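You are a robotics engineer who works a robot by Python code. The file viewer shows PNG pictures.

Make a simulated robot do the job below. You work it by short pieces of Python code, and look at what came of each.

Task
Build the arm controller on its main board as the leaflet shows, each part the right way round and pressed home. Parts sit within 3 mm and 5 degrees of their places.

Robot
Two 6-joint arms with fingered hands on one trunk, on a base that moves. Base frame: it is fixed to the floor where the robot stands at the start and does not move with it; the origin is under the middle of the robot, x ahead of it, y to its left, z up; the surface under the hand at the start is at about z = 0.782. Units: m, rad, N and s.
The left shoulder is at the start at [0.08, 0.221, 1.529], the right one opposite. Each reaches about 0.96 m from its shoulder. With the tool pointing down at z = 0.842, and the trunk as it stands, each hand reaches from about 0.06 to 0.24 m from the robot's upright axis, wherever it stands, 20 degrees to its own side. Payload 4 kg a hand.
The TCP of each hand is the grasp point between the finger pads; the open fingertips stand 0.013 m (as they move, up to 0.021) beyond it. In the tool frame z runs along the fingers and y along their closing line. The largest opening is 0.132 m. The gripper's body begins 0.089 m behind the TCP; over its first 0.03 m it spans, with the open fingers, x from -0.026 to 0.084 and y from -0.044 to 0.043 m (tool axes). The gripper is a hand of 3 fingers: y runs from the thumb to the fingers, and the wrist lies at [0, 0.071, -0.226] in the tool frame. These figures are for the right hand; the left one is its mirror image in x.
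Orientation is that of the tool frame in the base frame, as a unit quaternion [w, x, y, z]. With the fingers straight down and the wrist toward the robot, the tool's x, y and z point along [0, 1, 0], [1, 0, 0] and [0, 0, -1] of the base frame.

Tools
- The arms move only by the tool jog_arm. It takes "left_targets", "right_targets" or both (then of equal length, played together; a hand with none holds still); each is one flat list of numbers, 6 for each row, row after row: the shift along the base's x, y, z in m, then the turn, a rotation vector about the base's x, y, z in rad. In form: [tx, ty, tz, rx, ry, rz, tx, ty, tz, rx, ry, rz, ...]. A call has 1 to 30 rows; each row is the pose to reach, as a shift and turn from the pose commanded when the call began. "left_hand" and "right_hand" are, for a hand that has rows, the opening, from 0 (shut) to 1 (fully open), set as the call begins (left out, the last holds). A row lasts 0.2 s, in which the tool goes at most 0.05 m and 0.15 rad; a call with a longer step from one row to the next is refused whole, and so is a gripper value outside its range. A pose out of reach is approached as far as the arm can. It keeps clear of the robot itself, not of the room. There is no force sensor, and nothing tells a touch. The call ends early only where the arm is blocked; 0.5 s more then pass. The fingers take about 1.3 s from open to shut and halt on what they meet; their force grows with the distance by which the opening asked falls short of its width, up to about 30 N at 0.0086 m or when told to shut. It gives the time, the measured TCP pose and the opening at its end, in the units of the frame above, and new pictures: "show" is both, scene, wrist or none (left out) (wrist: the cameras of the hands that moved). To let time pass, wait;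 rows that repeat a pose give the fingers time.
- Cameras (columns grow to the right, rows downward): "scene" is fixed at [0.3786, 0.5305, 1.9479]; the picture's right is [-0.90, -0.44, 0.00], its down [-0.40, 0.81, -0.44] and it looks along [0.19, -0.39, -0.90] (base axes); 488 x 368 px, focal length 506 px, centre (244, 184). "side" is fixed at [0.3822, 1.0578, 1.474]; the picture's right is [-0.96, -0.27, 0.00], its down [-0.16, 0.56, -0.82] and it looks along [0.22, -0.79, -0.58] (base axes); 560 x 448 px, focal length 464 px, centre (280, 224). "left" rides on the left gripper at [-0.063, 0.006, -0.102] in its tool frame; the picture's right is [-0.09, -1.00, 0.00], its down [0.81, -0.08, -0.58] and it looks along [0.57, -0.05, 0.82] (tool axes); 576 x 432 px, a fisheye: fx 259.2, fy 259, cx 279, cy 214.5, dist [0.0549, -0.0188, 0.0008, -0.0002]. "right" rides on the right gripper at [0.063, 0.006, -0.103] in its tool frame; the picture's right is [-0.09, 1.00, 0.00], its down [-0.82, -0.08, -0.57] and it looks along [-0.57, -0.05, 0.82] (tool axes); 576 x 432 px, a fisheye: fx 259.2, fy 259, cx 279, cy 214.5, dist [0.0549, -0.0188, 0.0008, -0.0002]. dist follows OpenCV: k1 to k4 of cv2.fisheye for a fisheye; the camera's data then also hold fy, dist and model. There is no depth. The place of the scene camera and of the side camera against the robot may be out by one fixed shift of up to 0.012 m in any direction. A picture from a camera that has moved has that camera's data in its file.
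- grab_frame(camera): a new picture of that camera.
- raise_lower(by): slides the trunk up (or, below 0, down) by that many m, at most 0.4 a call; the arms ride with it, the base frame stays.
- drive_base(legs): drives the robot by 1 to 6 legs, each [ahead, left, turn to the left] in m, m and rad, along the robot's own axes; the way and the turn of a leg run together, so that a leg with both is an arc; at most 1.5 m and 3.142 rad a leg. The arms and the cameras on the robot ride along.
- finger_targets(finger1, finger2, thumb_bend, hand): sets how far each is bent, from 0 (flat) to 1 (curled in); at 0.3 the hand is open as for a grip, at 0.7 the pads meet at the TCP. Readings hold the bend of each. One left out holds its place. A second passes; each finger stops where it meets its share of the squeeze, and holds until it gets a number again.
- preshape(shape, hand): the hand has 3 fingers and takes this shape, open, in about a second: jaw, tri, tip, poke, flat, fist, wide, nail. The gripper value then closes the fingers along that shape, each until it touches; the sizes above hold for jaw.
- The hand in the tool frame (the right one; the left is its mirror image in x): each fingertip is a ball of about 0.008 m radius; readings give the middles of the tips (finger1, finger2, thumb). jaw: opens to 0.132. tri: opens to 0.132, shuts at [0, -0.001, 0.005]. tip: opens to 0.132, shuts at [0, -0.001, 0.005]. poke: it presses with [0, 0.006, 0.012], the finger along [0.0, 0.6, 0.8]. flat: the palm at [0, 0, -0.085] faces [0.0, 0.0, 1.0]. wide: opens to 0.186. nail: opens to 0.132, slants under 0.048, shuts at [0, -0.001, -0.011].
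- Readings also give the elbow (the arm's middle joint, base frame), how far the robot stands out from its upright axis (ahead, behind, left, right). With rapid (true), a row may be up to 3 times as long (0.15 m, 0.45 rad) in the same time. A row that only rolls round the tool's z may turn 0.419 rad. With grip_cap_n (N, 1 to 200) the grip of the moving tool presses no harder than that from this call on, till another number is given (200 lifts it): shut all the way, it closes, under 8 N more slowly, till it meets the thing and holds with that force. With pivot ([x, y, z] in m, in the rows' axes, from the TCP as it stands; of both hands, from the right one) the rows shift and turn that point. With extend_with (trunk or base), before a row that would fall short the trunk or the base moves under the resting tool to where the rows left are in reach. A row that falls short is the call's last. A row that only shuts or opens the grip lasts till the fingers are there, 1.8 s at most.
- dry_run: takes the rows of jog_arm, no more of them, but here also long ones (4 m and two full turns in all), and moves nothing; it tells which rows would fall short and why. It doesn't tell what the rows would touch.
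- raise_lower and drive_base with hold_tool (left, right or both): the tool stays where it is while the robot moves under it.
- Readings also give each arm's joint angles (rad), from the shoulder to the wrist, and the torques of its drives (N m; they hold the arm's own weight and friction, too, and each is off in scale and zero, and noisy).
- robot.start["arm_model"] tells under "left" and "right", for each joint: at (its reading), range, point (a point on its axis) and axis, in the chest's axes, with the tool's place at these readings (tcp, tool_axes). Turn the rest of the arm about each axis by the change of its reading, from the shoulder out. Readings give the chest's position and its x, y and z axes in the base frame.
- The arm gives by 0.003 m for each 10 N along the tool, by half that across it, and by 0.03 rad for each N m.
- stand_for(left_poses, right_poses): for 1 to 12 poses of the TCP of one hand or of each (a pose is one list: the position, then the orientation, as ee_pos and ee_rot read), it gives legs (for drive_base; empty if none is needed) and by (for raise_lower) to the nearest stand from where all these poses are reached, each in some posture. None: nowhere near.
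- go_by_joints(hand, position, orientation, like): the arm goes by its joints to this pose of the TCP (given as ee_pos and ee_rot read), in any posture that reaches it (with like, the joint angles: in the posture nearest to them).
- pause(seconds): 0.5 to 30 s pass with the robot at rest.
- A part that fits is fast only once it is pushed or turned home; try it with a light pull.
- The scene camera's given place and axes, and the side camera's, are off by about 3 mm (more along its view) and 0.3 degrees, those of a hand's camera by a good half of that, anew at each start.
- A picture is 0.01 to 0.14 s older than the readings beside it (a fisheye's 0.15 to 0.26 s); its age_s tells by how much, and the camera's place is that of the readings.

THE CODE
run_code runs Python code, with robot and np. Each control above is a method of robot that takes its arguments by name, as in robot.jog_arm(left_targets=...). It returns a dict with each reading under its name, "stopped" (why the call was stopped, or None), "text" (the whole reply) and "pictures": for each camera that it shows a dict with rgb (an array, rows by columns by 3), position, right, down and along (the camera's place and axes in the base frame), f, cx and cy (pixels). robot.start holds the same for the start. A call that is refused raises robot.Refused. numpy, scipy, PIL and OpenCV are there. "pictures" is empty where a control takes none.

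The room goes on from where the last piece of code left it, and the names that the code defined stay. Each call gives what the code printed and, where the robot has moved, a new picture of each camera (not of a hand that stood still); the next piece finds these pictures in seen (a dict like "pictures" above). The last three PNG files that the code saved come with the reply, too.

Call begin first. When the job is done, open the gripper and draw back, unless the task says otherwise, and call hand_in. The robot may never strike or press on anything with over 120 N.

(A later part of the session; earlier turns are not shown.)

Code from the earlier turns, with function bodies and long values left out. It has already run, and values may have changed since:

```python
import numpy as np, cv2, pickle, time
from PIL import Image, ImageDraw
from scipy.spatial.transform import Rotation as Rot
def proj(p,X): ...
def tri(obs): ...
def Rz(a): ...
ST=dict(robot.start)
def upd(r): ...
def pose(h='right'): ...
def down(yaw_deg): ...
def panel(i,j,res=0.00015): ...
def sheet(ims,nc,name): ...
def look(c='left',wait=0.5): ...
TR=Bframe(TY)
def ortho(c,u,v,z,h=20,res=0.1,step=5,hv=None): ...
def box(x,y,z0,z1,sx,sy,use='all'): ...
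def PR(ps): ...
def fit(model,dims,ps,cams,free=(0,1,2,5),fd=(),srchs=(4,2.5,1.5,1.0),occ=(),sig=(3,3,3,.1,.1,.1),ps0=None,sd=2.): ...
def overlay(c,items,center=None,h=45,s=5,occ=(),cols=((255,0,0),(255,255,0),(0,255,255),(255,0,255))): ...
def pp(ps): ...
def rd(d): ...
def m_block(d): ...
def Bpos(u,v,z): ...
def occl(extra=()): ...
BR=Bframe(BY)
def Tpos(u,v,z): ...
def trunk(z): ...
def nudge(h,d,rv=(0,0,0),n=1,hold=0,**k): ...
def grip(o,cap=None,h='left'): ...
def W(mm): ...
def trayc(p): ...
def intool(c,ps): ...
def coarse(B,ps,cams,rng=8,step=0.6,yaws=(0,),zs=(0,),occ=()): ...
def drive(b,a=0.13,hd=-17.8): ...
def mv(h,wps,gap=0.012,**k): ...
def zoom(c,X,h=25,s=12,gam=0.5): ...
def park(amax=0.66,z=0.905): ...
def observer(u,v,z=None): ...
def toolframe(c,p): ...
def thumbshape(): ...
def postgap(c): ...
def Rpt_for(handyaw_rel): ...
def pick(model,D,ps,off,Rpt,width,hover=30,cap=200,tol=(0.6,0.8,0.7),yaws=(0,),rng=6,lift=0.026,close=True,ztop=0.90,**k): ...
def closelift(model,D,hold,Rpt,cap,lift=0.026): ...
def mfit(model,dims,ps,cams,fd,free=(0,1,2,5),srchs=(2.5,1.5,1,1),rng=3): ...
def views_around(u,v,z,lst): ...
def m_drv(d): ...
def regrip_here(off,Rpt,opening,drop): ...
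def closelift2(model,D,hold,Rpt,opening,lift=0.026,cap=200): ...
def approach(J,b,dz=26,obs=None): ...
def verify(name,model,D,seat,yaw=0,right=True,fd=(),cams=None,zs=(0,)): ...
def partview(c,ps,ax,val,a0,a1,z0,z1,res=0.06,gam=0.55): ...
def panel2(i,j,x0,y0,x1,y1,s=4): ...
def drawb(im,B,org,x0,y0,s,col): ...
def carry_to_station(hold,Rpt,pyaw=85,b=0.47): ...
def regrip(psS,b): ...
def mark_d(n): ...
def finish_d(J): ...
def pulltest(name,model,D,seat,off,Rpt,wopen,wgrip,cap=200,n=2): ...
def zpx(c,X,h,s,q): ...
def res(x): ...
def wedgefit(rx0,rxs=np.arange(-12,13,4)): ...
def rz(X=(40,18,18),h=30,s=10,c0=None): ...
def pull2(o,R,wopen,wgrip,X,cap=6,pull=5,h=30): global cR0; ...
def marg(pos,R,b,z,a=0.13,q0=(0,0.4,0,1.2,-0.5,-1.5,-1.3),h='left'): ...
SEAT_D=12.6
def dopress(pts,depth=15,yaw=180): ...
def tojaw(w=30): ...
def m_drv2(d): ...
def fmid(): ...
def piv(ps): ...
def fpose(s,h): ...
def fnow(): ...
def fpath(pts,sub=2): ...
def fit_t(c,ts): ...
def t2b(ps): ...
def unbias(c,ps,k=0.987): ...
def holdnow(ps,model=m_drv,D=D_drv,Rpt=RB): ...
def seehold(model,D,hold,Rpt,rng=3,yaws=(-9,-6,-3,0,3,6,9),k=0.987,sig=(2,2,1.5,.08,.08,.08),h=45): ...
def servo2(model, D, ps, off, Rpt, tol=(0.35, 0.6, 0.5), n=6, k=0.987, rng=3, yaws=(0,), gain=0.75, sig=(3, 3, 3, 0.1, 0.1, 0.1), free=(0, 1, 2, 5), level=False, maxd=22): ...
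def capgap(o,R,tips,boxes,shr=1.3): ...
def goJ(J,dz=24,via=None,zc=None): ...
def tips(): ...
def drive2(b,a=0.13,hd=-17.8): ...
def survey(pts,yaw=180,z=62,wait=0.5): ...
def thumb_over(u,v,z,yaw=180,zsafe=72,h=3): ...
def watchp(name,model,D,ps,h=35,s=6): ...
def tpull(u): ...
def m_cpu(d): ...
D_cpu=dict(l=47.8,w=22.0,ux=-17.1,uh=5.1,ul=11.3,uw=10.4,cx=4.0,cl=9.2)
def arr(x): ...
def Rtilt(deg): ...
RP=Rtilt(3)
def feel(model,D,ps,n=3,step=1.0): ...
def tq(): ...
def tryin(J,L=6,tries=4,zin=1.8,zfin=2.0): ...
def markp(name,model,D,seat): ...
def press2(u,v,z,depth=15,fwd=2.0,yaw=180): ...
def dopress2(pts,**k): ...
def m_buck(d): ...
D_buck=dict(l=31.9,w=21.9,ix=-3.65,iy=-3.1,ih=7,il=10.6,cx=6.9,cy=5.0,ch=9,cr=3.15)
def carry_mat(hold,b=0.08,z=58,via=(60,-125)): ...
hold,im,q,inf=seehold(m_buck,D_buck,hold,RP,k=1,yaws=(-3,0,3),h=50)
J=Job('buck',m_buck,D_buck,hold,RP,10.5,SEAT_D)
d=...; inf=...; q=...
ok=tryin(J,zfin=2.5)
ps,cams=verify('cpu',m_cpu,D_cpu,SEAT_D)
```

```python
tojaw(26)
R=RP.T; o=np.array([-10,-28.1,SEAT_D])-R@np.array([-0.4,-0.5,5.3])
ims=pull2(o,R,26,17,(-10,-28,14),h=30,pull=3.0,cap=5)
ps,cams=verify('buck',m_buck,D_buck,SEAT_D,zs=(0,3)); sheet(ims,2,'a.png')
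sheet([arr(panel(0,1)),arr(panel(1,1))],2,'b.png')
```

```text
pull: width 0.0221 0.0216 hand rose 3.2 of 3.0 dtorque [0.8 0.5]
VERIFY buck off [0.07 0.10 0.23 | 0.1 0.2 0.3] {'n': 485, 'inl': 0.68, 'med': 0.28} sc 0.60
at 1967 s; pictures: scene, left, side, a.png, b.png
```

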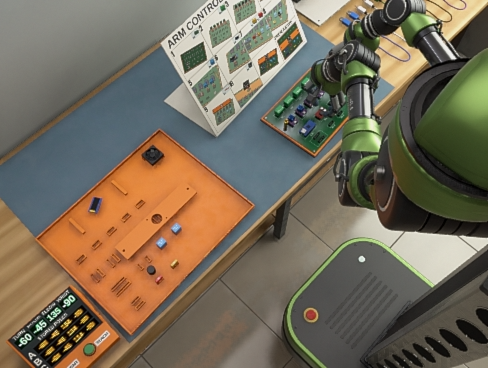

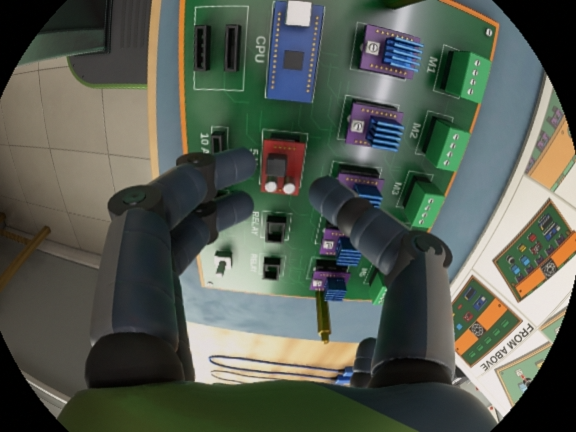

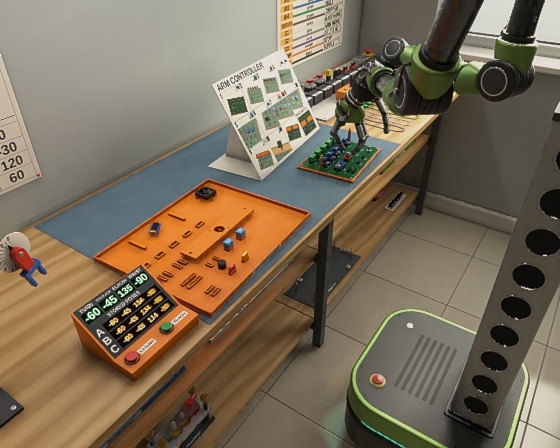

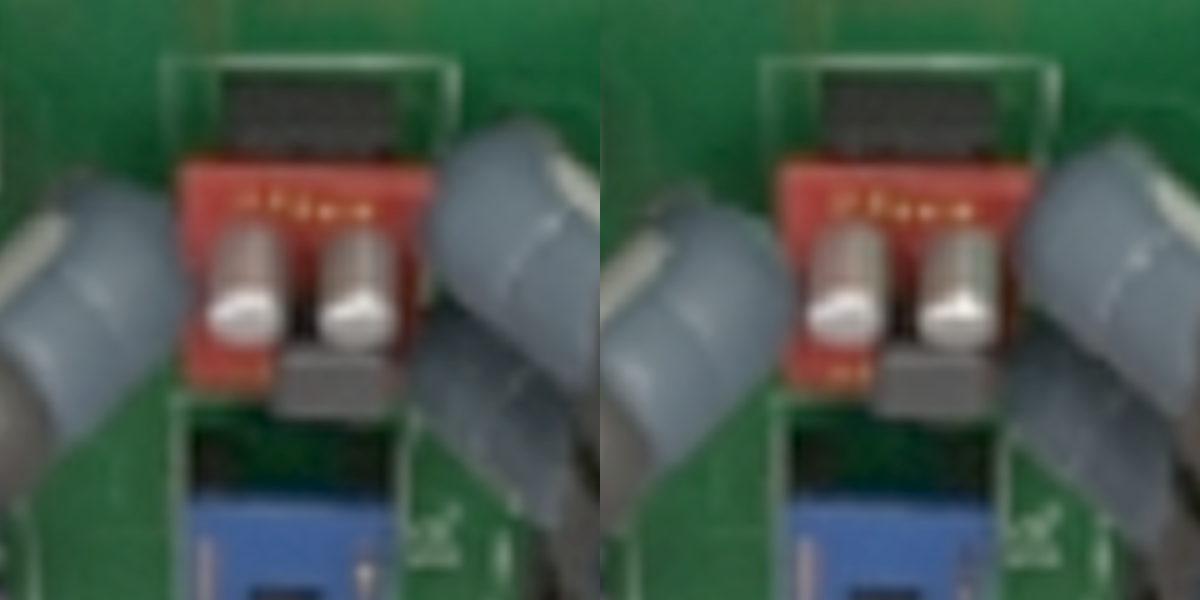

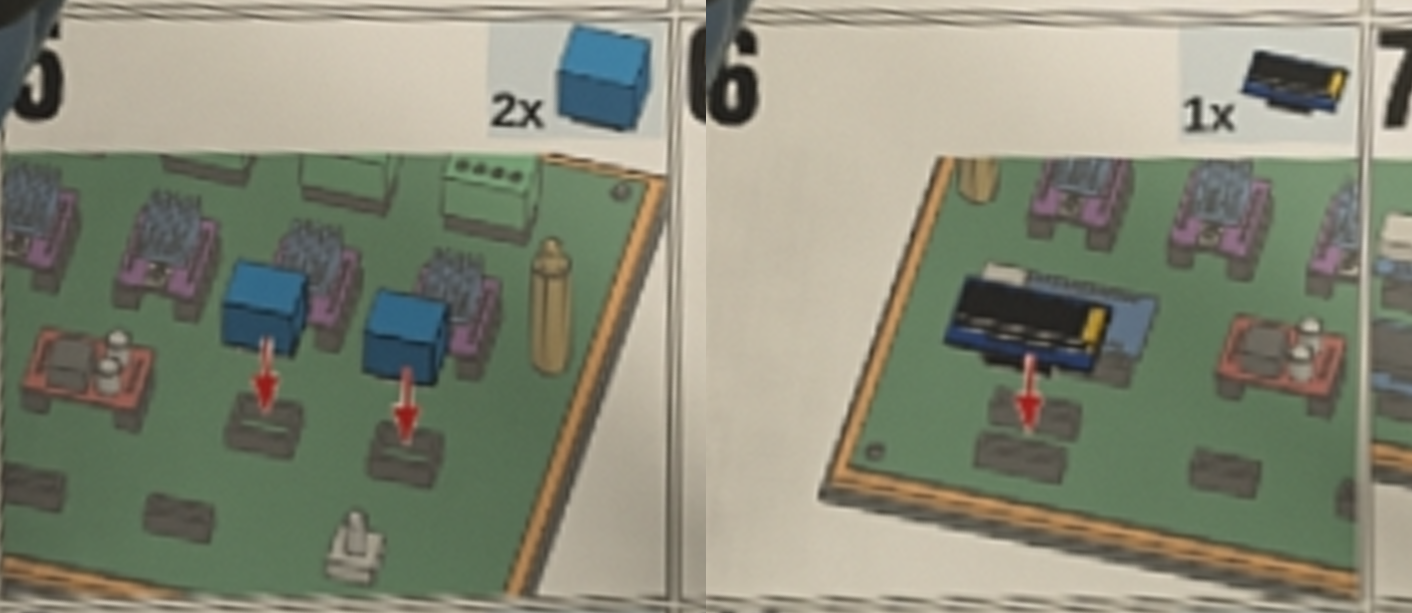

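```python
park(); drive(0.45); trunk(1.47)
cs=[]
for yaw,d,z in((-195.5,0.0,70),(-195.5,0.045,70),(-150,0.02,70)):
    R=down(yaw); tgt=Tpos(33,-66,z)+R@[d-0.02,0,0]; p,R0=pose('left')
    mv('left',[(tgt*[1,1,0]+[0,0,max(p[2],tgt[2])],R),(tgt,R)],hand=W(60)); cs.append(trayc(look()))
sheet([zoom(c,np.array([20,-66,12.]),70,4,0.7) for c in cs],3,'a.png')
Image.fromarray(ortho(cs[1],10,-66,21,h=45,res=0.1)).save('b.png'); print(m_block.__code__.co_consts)
```

```text
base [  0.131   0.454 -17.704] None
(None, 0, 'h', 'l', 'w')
at 1979 s; pictures: scene, right, left, side, a.png, b.png
```

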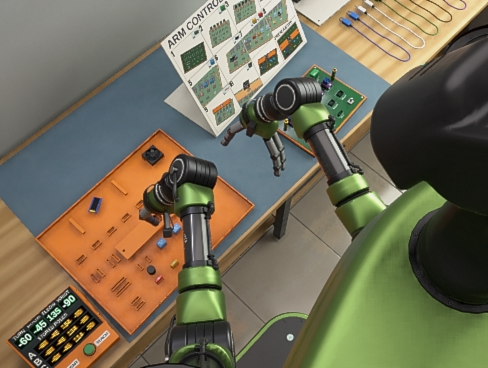

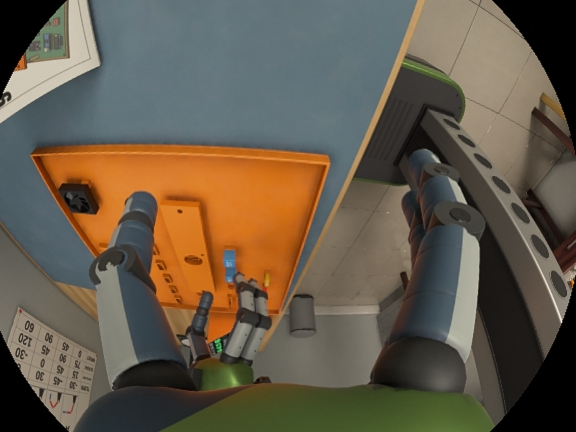

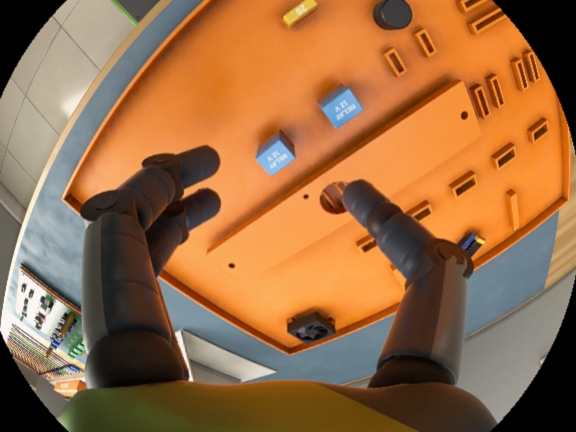

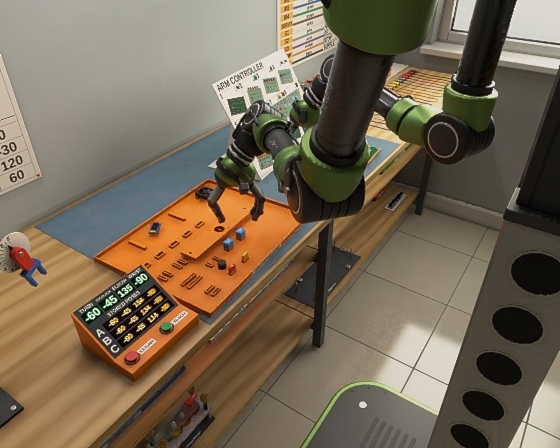

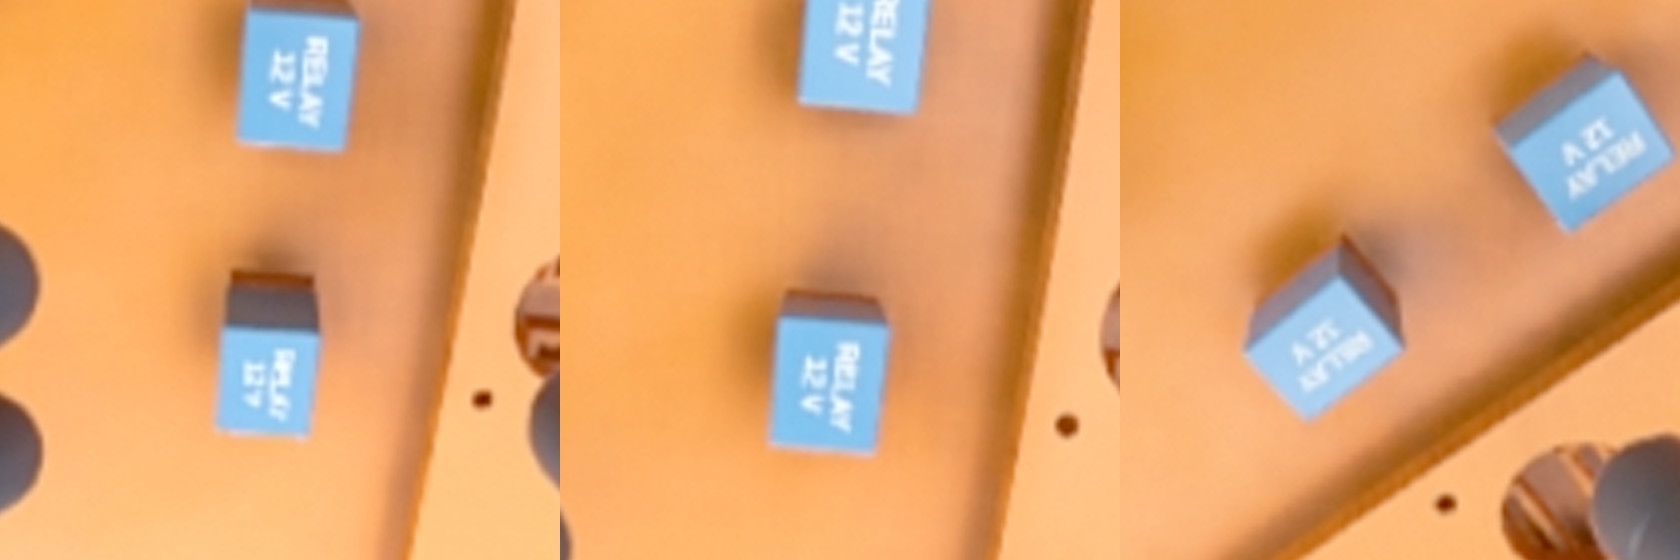

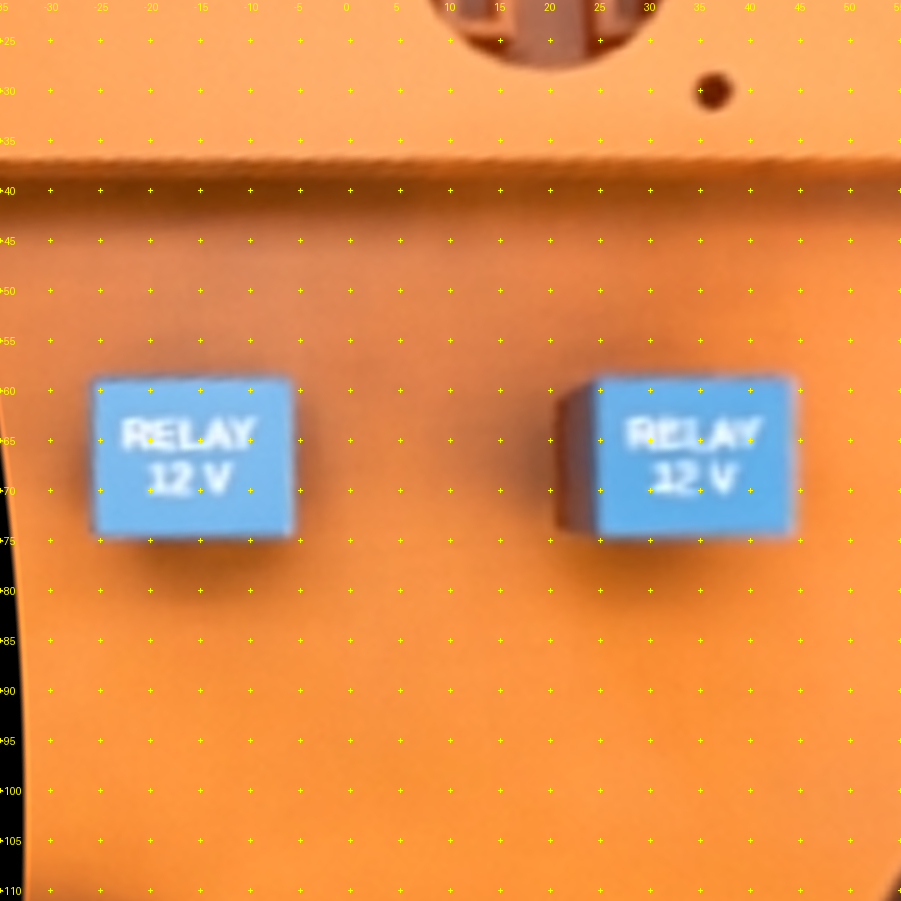

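```python
D_rel=dict(l=20,w=16,h=16)
g=np.array([34.3,-66.5,21.5,0,0,0]); qs=[]
for c in cs:
    p=coarse(m_block(D_rel),g,[c],4,0.5); q,d,inf=fit(m_block,D_rel,p,[c],fd=('w','h'),sig=(3,3,3,.1,.1,.1),srchs=(3,2,1.3,1,1)); qs.append((q,d)); print(pp(q),rd(d),inf)
print(tri([(c,proj(c,q[:3])) for c,(q,d) in zip(cs,qs)]))
sheet([overlay(c,[(m_block(d),q)],h=35,s=7) for c,(q,d) in zip(cs,qs)],3,'a.png')
```

```text
[36.10 -66.82 18.57 | 0.0 0.0 0.1] {'l': 20.0, 'w': 16.03, 'h': 16.86} {'n': 142, 'inl': 0.99, 'med': 0.13}
[34.85 -66.58 19.92 | 0.0 0.0 0.1] {'l': 20.0, 'w': 16.05, 'h': 16.71} {'n': 130, 'inl': 0.98, 'med': 0.1}
[35.62 -66.03 17.99 | 0.0 0.0 1.2] {'l': 20.0, 'w': 15.89, 'h': 17.97} {'n': 180, 'inl': 0.97, 'med': 0.14}
(array([ 34.7723, -66.8104,  20.7873]), [[0.2, -0.1], [-0.4, 0.2], [0.2, 0.0]])
at 1979 s; pictures: a.png
```

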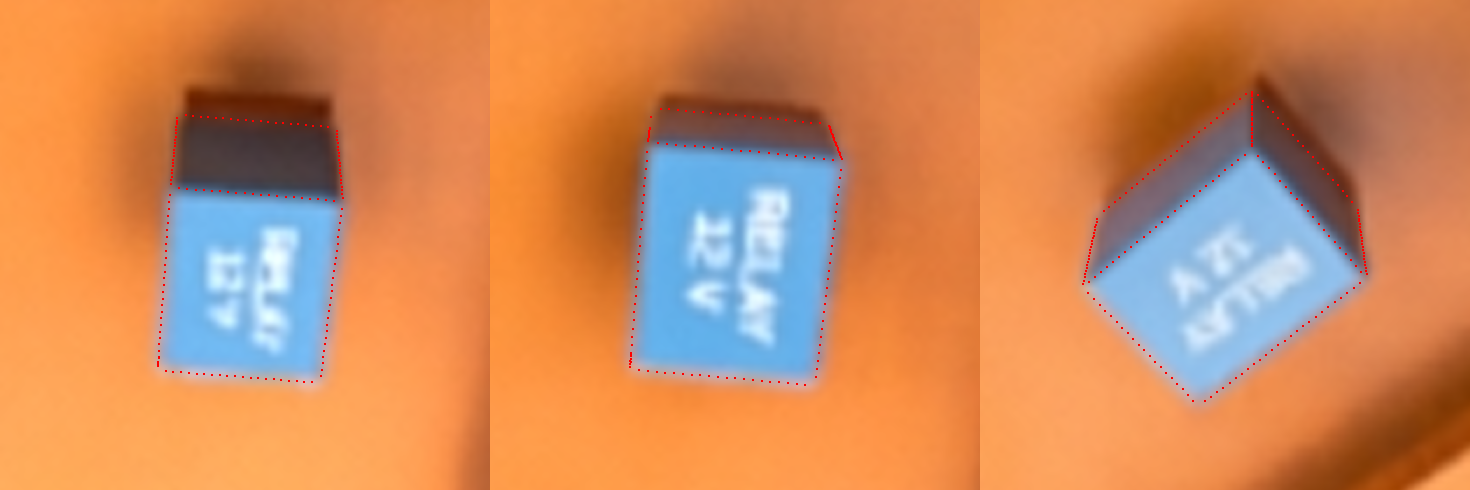

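```python
def servo2(model,D,ps,off,Rpt,tol=(0.35,0.6,0.5),n=6,k=1.,rng=3,yaws=(0,),gain=0.75,sig=(3,3,3,.1,.1,.1),free=(0,1,2,5),level=False,maxd=22,h=45):
    last=None
    for i in range(n):
        c=trayc(look()); p=coarse(model(D),unbias(c,ps,1/k),[c],rng,0.5,yaws=yaws); rng=min(rng,2.5); yaws=(0,)
        q,_,inf=fit(model,D,p,[c],free=free,sig=sig,srchs=(2,1.3,1)); ps=unbias(c,q,k); assert inf['inl']>0.45,inf
        o,R=toolframe(c,c['raw']); Rp=Rz(ps[5]) if level else PR(ps); Rt=Rp@Rpt.T; ot=ps[:3]-Rt@np.array(off,float); d=ot-o; rv=Rot.from_matrix(Rt@R.T).as_rotvec(); e=Rt.T@d
        if (np.abs(e)<tol).all() and np.linalg.norm(rv)<0.02: break
        if i==n-1: print('not converged'); break
        assert np.linalg.norm(d)<maxd and ot[2]>12,(d,ot)
        assert last is None or last[2]>-2 or d[2]>min(-1.5,0.6*last[2]),('not following',last,d)
        g=1. if np.linalg.norm(d)>4 else gain; last=d
        nudge('left',TR@d*g/1000,TR@rv*g,n=int(max(1,np.ceil(np.linalg.norm(d)/5),np.ceil(np.linalg.norm(rv)/0.06))))
    print('servo',i,pp(ps),'err',e.round(2),np.degrees(rv).round(1),inf); return intool(c,ps),overlay(c,[(model(D),q)],h=h,s=int(270/h)),ps
D_rel=dict(l=19.7,w=15.75,h=16.3); offR=np.array([-0.4,-0.5,-0.4])
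def m_rel(d): return [box(0,0,-d['h'],0,d['l'],d['w']),box(0,0,-d['h']-6,-d['h'],14.3,9.3,'notop')]
def pick_rel(u,v):
    ps=np.array([u,v,21,0,0,0.]); R=TR@RP.T; tcp=Tpos(*ps[:3])-R@offR/1000; p,R0=pose('left')
    mv('left',[(tcp*[1,1,0]+[0,0,max(p[2],tcp[2]+0.04)],R),(tcp+[0,0,0.022],R)],hand=W(24),step=0.02)
    hold,im0,ps=servo2(m_block,D_rel,ps,offR+[0,0,18],RP,tol=(0.8,0.6,2),rng=4)
    hold,im,ps=servo2(m_block,D_rel,ps,offR,RP,tol=(0.5,0.6,0.8),n=5)
    grip(W(9),9); upd(robot.pause(seconds=1.2)); print(ST['left_grip_width'],tips())
    nudge('left',[0,0,0.012],n=8); ims=[im]
    for i in range(2):
        hold,im,q,inf=seehold(m_rel,D_rel,hold,RP,k=1,yaws=(-4,0,4)); ims.append(im); upd(robot.pause(seconds=3*(1-i)+0.5))
    sheet(ims,3,'a.png'); return hold
hold=pick_rel(34.8,-66.7)
```

```text
servo 1 [34.38 -66.53 22.30 | 0.0 0.0 -0.1] err [ 0.3  -0.27  0.9 ] [ 0.1 -0.1 -0.3] {'n': 131, 'inl': 0.94, 'med': 0.16}
servo 1 [35.13 -67.67 21.54 | 0.0 0.0 0.5] err [ 0.29 -0.54  0.15] [-0.2  0.2  0.7] {'n': 130, 'inl': 0.89, 'med': 0.2}
0.0147 [[13.5, 5.2], [15.0, 4.7], [-13.9, 3.0]]
held [34.58 -66.36 33.69 | 1.4 1.2 -0.2] [-0.23 -0.29 1.42 | 1.2 1.3 0.0] {'n': 102, 'inl': 0.97, 'med': 0.13, 'sc': 0.88} 0.0147 [[-11.8, 13.5, 5.2], [11.7, 15.0, 4.7], [0.2, -13.9, 3.0]]
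held [34.56 -65.44 33.53 | -1.5 0.8 0.1] [-0.26 0.63 1.26 | -1.8 0.9 0.3] {'n': 104, 'inl': 0.98, 'med': 0.1, 'sc': 0.89} 0.0144 [[-11.8, 13.5, 5.2], [11.8, 14.3, 4.2], [-0.1, -14.4, 3.7]]
at 1995 s; pictures: scene, left, side, a.png
```

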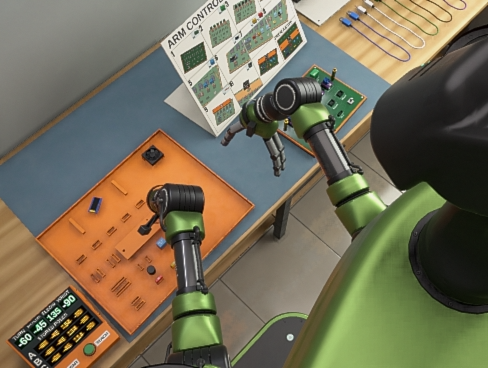

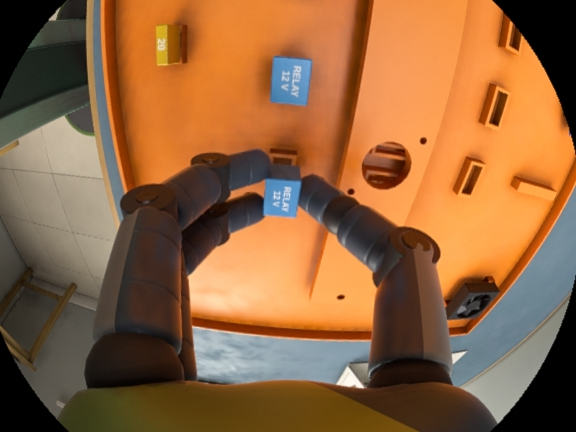

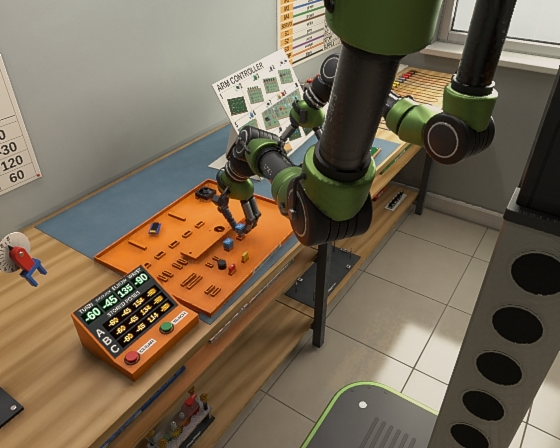

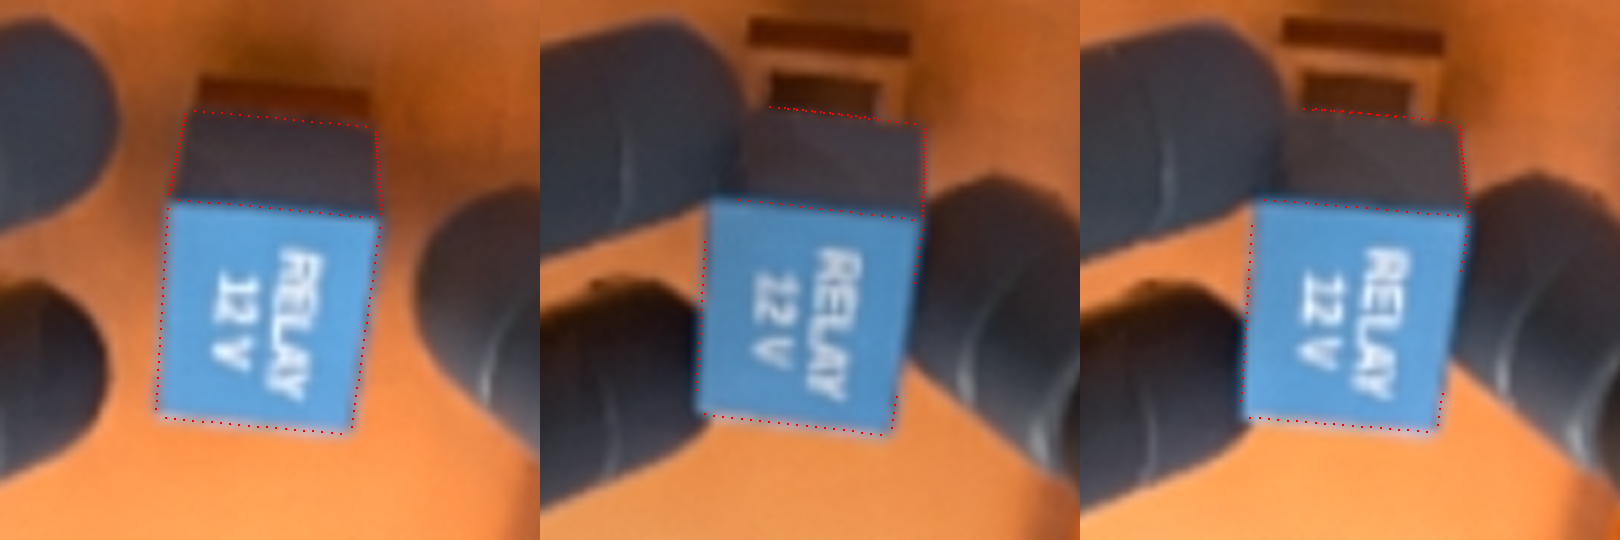

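```python
def bring(name,model,D,hold,Rpt,tipz,seat,b,obs,z=70,fd=(),h=35):
    global J
    p,R=pose('left'); mv('left',[(p*[1,1,0]+[0,0,Tpos(0,0,z)[2]],R)],step=0.01)
    carry_mat(hold,b=b,z=z)
    hold,im,q,inf=seehold(model,D,hold,Rpt,k=1,yaws=(-3,0,3)); assert inf['sc']>0.55 and ST['left_grip_width']>0.002
    observer(*obs)
    J=Job(name,model,D,hold,Rpt,tipz,seat)
    R=hold[1].T; o=np.array([*J.uv,seat])-R@hold[0]; print('gap',capgap(o,R,ST['left_fingertips'],occl()),marg(Bpos(*o),BR@R,b,1.48))
    goJ(J,20,zc=Bpos(0,0,82)[2]); J.cmd(13,rot=0.8); J.n=0; J.see()
    q,d,inf=fit(model,D,J.ps,[J.cl,J.cr],free=(0,1,2,3,4,5),fd=fd,occ=occl(),srchs=(2,1.5,1,1)); print(pp(q),rd(d),inf)
    sheet([overlay(c,[(model(d),q)],h=h,s=int(320/h)) for c in(J.cl,J.cr)],2,'a.png')
bring('r0',m_rel,D_rel,hold,RP,22.3,24.3,0.03,(45,-20),fd=('l','w','h'))
```

```text
base [  0.137   0.027 -17.475] None tool moved [2.2 5.2 0.1]
held [311.65 -103.36 62.72 | 0.8 -0.8 3.3] [-0.12 0.52 1.63 | -0.8 0.5 1.6] {'n': 105, 'inl': 0.91, 'med': 0.15, 'sc': 0.85} 0.0139 [[-11.8, 13.5, 5.2], [11.8, 14.1, 3.9], [-0.1, -14.4, 3.7]]
gap [14.7 20.1  9.2] (0.95, array([-0.88,  0.39,  0.  ,  0.99, -0.6 , -1.02, -1.99]))
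  r0 tip err [-0.93  0.85] dz 17.38 ang [ 2.5  1.3 -0.9] | cmd err [-0.93  0.85] dz 17.4| inl 0.85 hold [0.21 0.12 0.97 | 1.4 1.6 1.1]
  r0 tip err [0.91 1.19] dz 13.29 ang [ 2.   0.7 -0.7] | cmd err [0.91 1.19] dz 13.3| inl 0.89 hold [0.28 0.09 0.89 | 3.0 2.1 0.5]
[41.13 -27.67 37.49 | 1.9 0.3 -0.6] {'l': 20.23, 'w': 15.71, 'h': 15.93} {'n': 232, 'inl': 0.92, 'med': 0.17}
at 2024 s; pictures: scene, right, left, side, a.png
```

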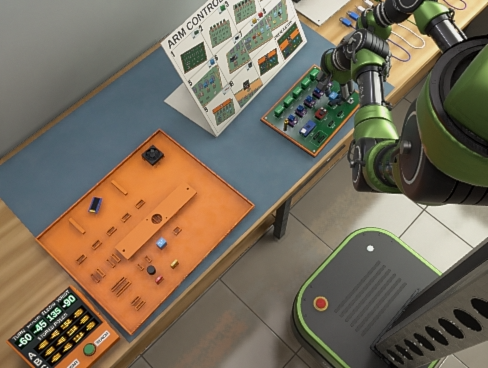

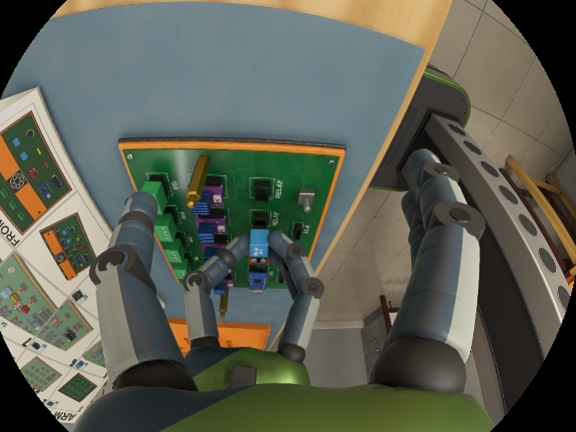

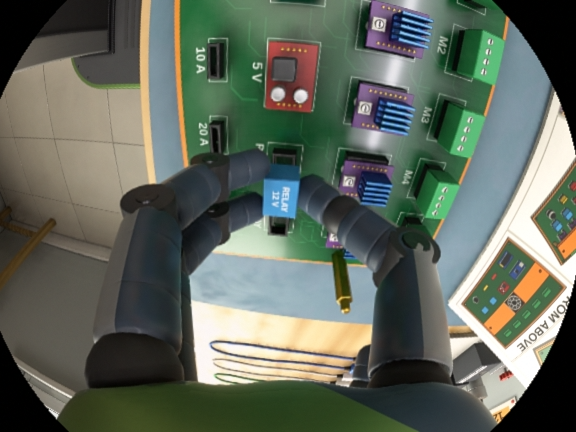

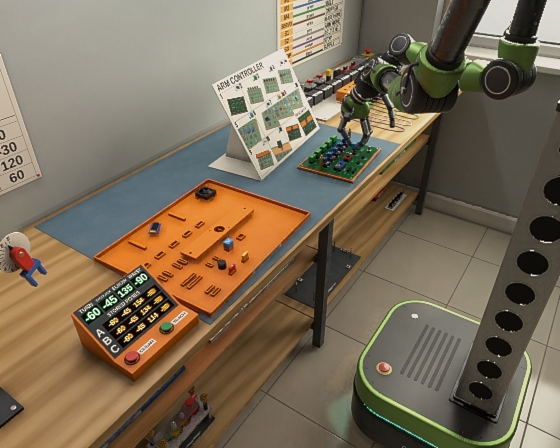

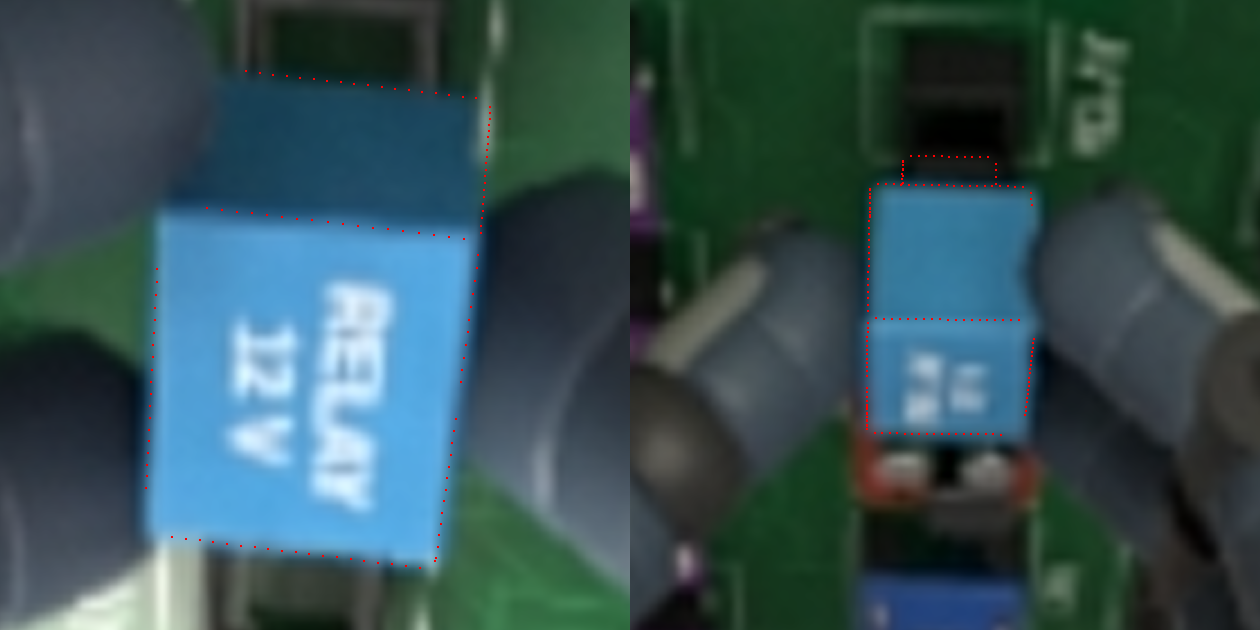

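```python
D_rel=dict(l=20,w=15.85,h=16); J.D=D_rel; J.seat=24.0; J.tip=np.array([0,0,-22.]); J.n=0; J.see()
ok=tryin(J,zfin=1.5); print(ok); J.show(h=35,sc=9)
```

```text
r0 tip err [0.88 0.59] dz 13.49 ang [ 1.   0.6 -0.2] | cmd err [0.88 0.59] dz 13.5| inl 0.88 hold [0.26 0.05 0.85 | 2.0 1.9 1.1]
  r0 tip err [-0.77  0.01] dz 8.05 ang [-0.   0.1  0.3] | cmd err [-0.38  0.01] dz 8.1| inl 0.87 hold [0.29 0.04 1.03 | 1.4 1.7 1.5]
  r0 tip err [-0.46 -0.27] dz 8.07 ang [-0.1 -0.   1.6] | cmd err [-0.15 -0.09] dz 8.7| inl 0.94 hold [0.59 -0.12 1.09 | 1.4 1.5 2.9]
  r0 tip err [ 0.8  -0.02] dz 8.56 ang [-2.8 -0.8  1.1] | cmd err [ 0.24 -0.01] dz 8.3| inl 0.92 hold [0.61 1.61 1.31 | -1.5 1.0 3.2]
  r0 tip err [0.96 0.14] dz 9.39 ang [-1.1 -0.6  0.6] | cmd err [0.29 0.04] dz 9.1| inl 0.93 hold [0.71 1.45 1.19 | -1.2 0.7 3.3]
  r0 tip err [ 1.08 -0.21] dz 6.23 ang [-2.   0.4  1.1] | cmd err [0. 0.] dz 4.2| inl 0.93 hold [0.74 1.14 1.83 | -2.1 1.7 3.9]
   dtq [-0.8 -0.8] [[13.1, 3.9], [13.0, 4.6], [-13.8, 4.3]]
  r0 tip err [ 0.53 -0.04] dz 8.96 ang [-1.1  0.3  0.7] | cmd err [ 0.16 -0.01] dz 8.6| inl 0.96 hold [0.88 1.34 1.53 | -1.1 1.6 3.4]
  r0 tip err [0.74 0.32] dz 9.29 ang [-0.5 -0.   0.7] | cmd err [0.22 0.09] dz 8.5| inl 0.95 hold [0.84 1.34 1.55 | -0.9 1.6 3.4]
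  r0 tip err [1.02 0.  ] dz 5.98 ang [-0.7 -0.5  0.9] | cmd err [0. 0.] dz 4.2| inl 0.96 hold [0.78 0.73 2.15 | -1.1 1.1 3.6]
   dtq [-1.1 -1.2] [[13.1, 3.9], [13.0, 4.6], [-13.3, 3.2]]
  r0 tip err [0.38 0.05] dz 7.76 ang [0.6 0.2 1.1] | cmd err [0.11 0.02] dz 8.3| inl 0.88 hold [1.10 1.16 1.29 | 0.3 1.8 3.7]
  r0 tip err [0.6  0.07] dz 8.00 ang [ 0.3  0.2 -0. ] | cmd err [0.18 0.02] dz 8.1| inl 0.89 hold [1.03 1.16 1.27 | 0.0 1.7 3.5]
  r0 tip err [ 1.12 -0.23] dz 5.83 ang [-1.2 -4.3  1.8] | cmd err [0. 0.] dz 4.2| inl 0.91 hold [0.93 1.00 2.13 | -1.5 -2.7 5.3]
   dtq [-1.  -1.2] [[12.3, 4.6], [13.1, 3.9], [-14.0, 3.6]]
  r0 tip err [0.78 0.24] dz 8.19 ang [-1.6 -2.6  1.7] | cmd err [0.24 0.07] dz 8.4| inl 0.89 hold [0.87 1.29 1.85 | -1.9 -1.2 5.2]
  r0 tip err [ 0.31 -0.82] dz 8.60 ang [-1.7 -1.5  1. ] | cmd err [ 0.09 -0.25] dz 8.3| inl 0.92 hold [0.97 1.32 1.73 | -2.6 -1.5 5.5]
  r0 tip err [0.29 0.01] dz 8.67 ang [-0.8 -0.9  0.7] | cmd err [0.09 0.  ] dz 8.9| inl 0.90 hold [1.02 1.33 1.63 | -2.7 -1.2 5.7]
  r0 tip err [ 1.69 -0.3 ] dz 6.17 ang [ 0.3 -3.4  1.6] | cmd err [0. 0.] dz 4.2| inl 0.92 hold [0.82 0.46 2.67 | -1.6 -3.6 6.6]
   dtq [-0.4 -1.2] [[12.8, 4.4], [13.1, 3.9], [-13.9, 3.1]]
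  r0 tip err [ 1.73 -0.48] dz 9.58 ang [ 1.5 -1.1  2. ] | cmd err [ 0.52 -0.14] dz 8.8| inl 0.93 hold [1.41 0.66 2.18 | -0.5 -1.4 7.0]
False
at 2049 s; pictures: scene, left, side, a.png
```

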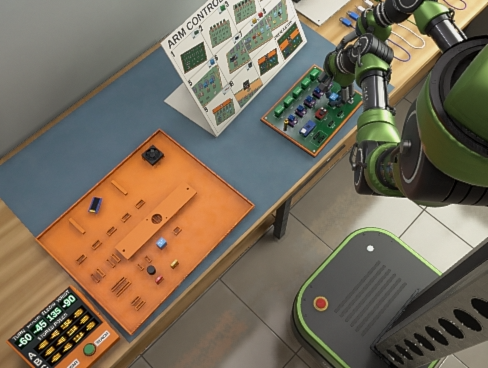

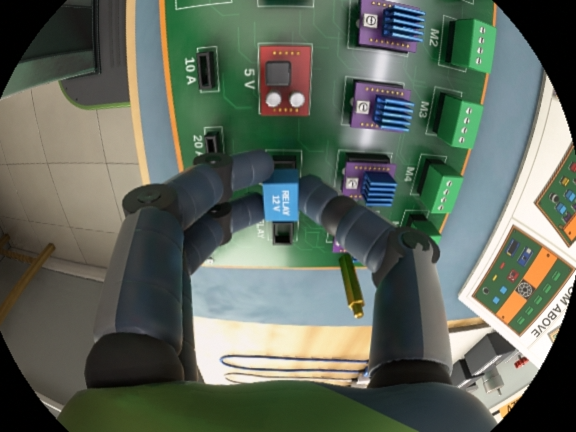

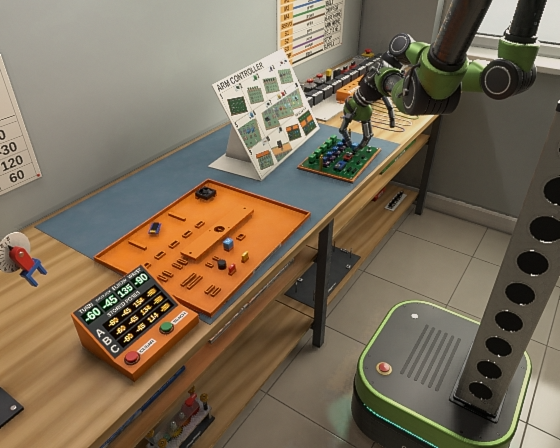

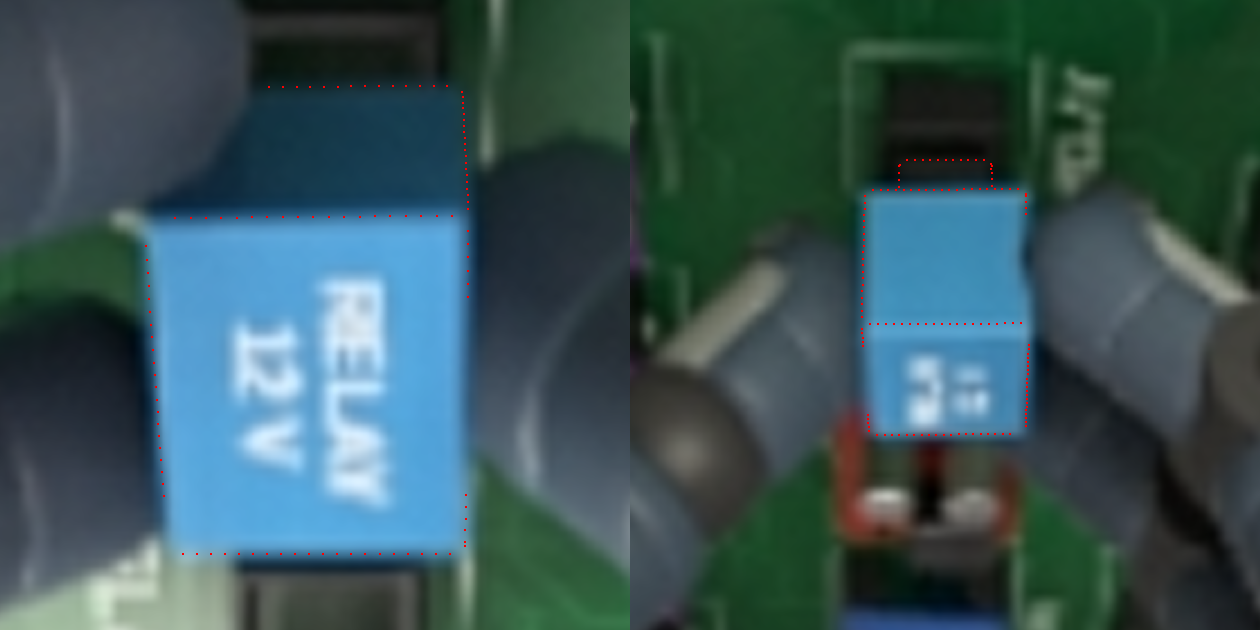

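```python
def tryin2(J,L=6,tries=3,zin=1.8,zfin=2.0,bias=(0,0)):
    bias=np.array(bias,float)
    for t in range(tries):
        J.n=0; J.est=J.tp.copy()
        J.cmd(L+3.2,rot=0.7); J.n=0; J.see()
        J.cmd(L+1.6,off=bias*0.5,rot=0.3); J.n=1; J.see()
        t0=tq(); J.cmd(L-zin,off=bias,step=0.8); J.see(free=False); print('   dtq',(tq()-t0).round(1),tips())
        if J.dz<L-0.9 and np.abs(J.err).max()<0.9:
            J.cmd(zfin,off=bias,step=0.8); J.see(free=False); print('   dtq',(tq()-t0).round(1),tips())
            if J.dz<L-2.2: return True
        if np.abs(J.ang).max()>6: return False
        bias=bias-0.6*np.clip(J.err,-1.2,1.2); print('   bias',bias.round(2))
        J.cmd(L+3,step=1.5); J.see()
    return False
ok=tryin2(J,zfin=1.5,bias=(-0.7,0.1),tries=2); print(ok); J.show(h=35,sc=9)
```

```text
r0 tip err [-0.34  1.  ] dz 9.32 ang [ 1.5 -0.5  0.8] | cmd err [-0.34  1.  ] dz 9.3| inl 0.88 hold [1.33 0.66 2.40 | 0.7 -1.6 7.1]
  r0 tip err [-0.83 -0.16] dz 7.79 ang [-0.2 -0.7  0.6] | cmd err [-0.59 -0.05] dz 7.7| inl 0.94 hold [1.29 0.60 2.53 | -0.9 -1.9 6.9]
  r0 tip err [-0.53  0.27] dz 5.63 ang [-1.3 -0.3  2.5] | cmd err [-0.7  0.1] dz 4.2| inl 0.89 hold [1.48 1.00 3.04 | -1.8 -1.8 8.8]
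   dtq [-1.4 -1.2] [[12.1, 2.9], [13.1, 3.9], [-13.9, 3.1]]
   bias [-0.38 -0.06]
  r0 tip err [ 0.55 -1.83] dz 8.20 ang [1.9 1.9 5.9] | cmd err [ 0.18 -0.61] dz 8.7| inl 0.80 hold [2.31 -0.37 2.08 | 1.5 0.2 12.2]
  r0 tip err [-0.7   1.57] dz 9.32 ang [2.4 0.3 3.1] | cmd err [-0.7   1.57] dz 9.3| inl 0.88 hold [2.41 -0.53 1.84 | 3.2 -0.0 13.8]
  r0 tip err [0.56 0.39] dz 7.59 ang [ 0.1 -0.5  3.5] | cmd err [0.19 0.18] dz 7.6| inl 0.84 hold [2.53 -0.29 1.81 | 1.4 -0.5 15.1]
  r0 tip err [0.38 0.37] dz 5.64 ang [ 1.2 -1.9  4.4] | cmd err [-0.38 -0.06] dz 4.2| inl 0.82 hold [2.53 -0.53 2.43 | 2.4 -1.9 16.0]
   dtq [-1.  -1.6] [[11.3, 4.8], [11.8, 3.9], [-13.1, 2.8]]
   bias [-0.61 -0.28]
  r0 tip err [ 1.08 -0.62] dz 9.06 ang [ 3.  -3.   5.3] | cmd err [ 0.36 -0.21] dz 9.0| inl 0.88 hold [2.52 -1.62 1.61 | 4.2 -3.2 17.0]
False
at 2061 s; pictures: scene, left, side, a.png
```

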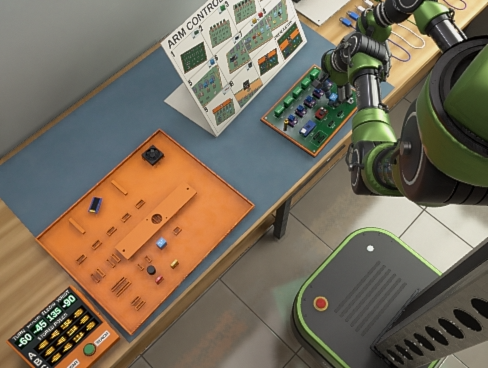

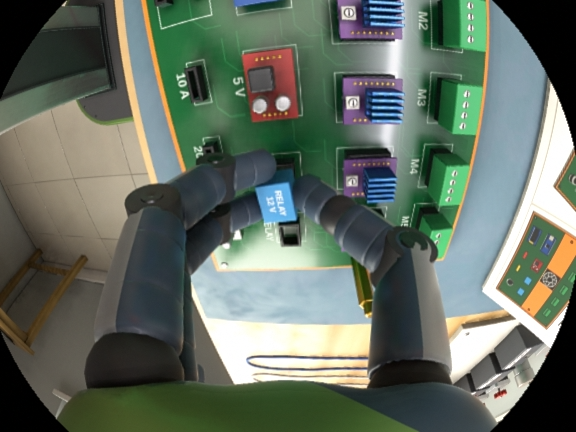

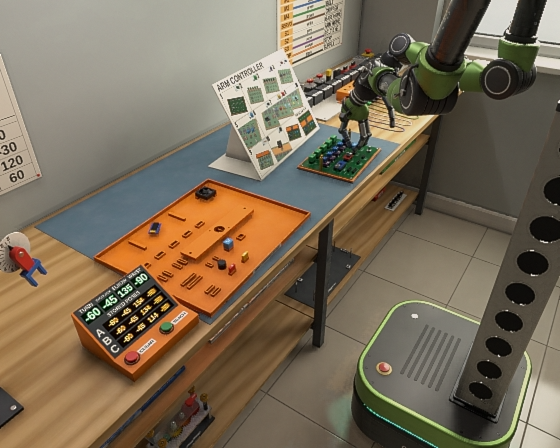

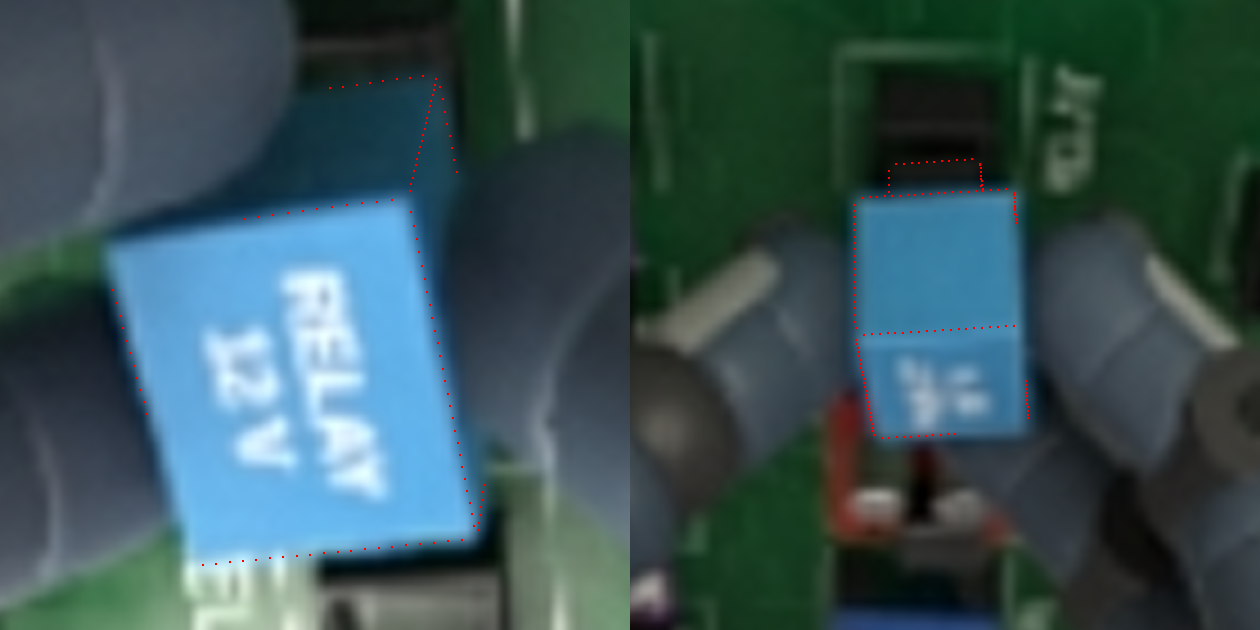

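```python
J.est=J.tp.copy(); J.cmd(7.8,rot=1.0); J.n=0; J.see(wait=0.5); print(tips(),ST['left_grip_width'])
J.show(h=35,sc=9)
```

```text
r0 tip err [ 0.19 -0.55] dz 7.91 ang [-2.8  0.8  1.1] | cmd err [ 0.19 -0.55] dz 7.9| inl 0.90 hold [2.54 -1.19 1.78 | 1.5 -2.8 17.8]
[[10.7, 5.3], [14.5, 5.6], [-12.8, 4.9]] 0.01
at 2063 s; pictures: scene, left, side, a.png
```

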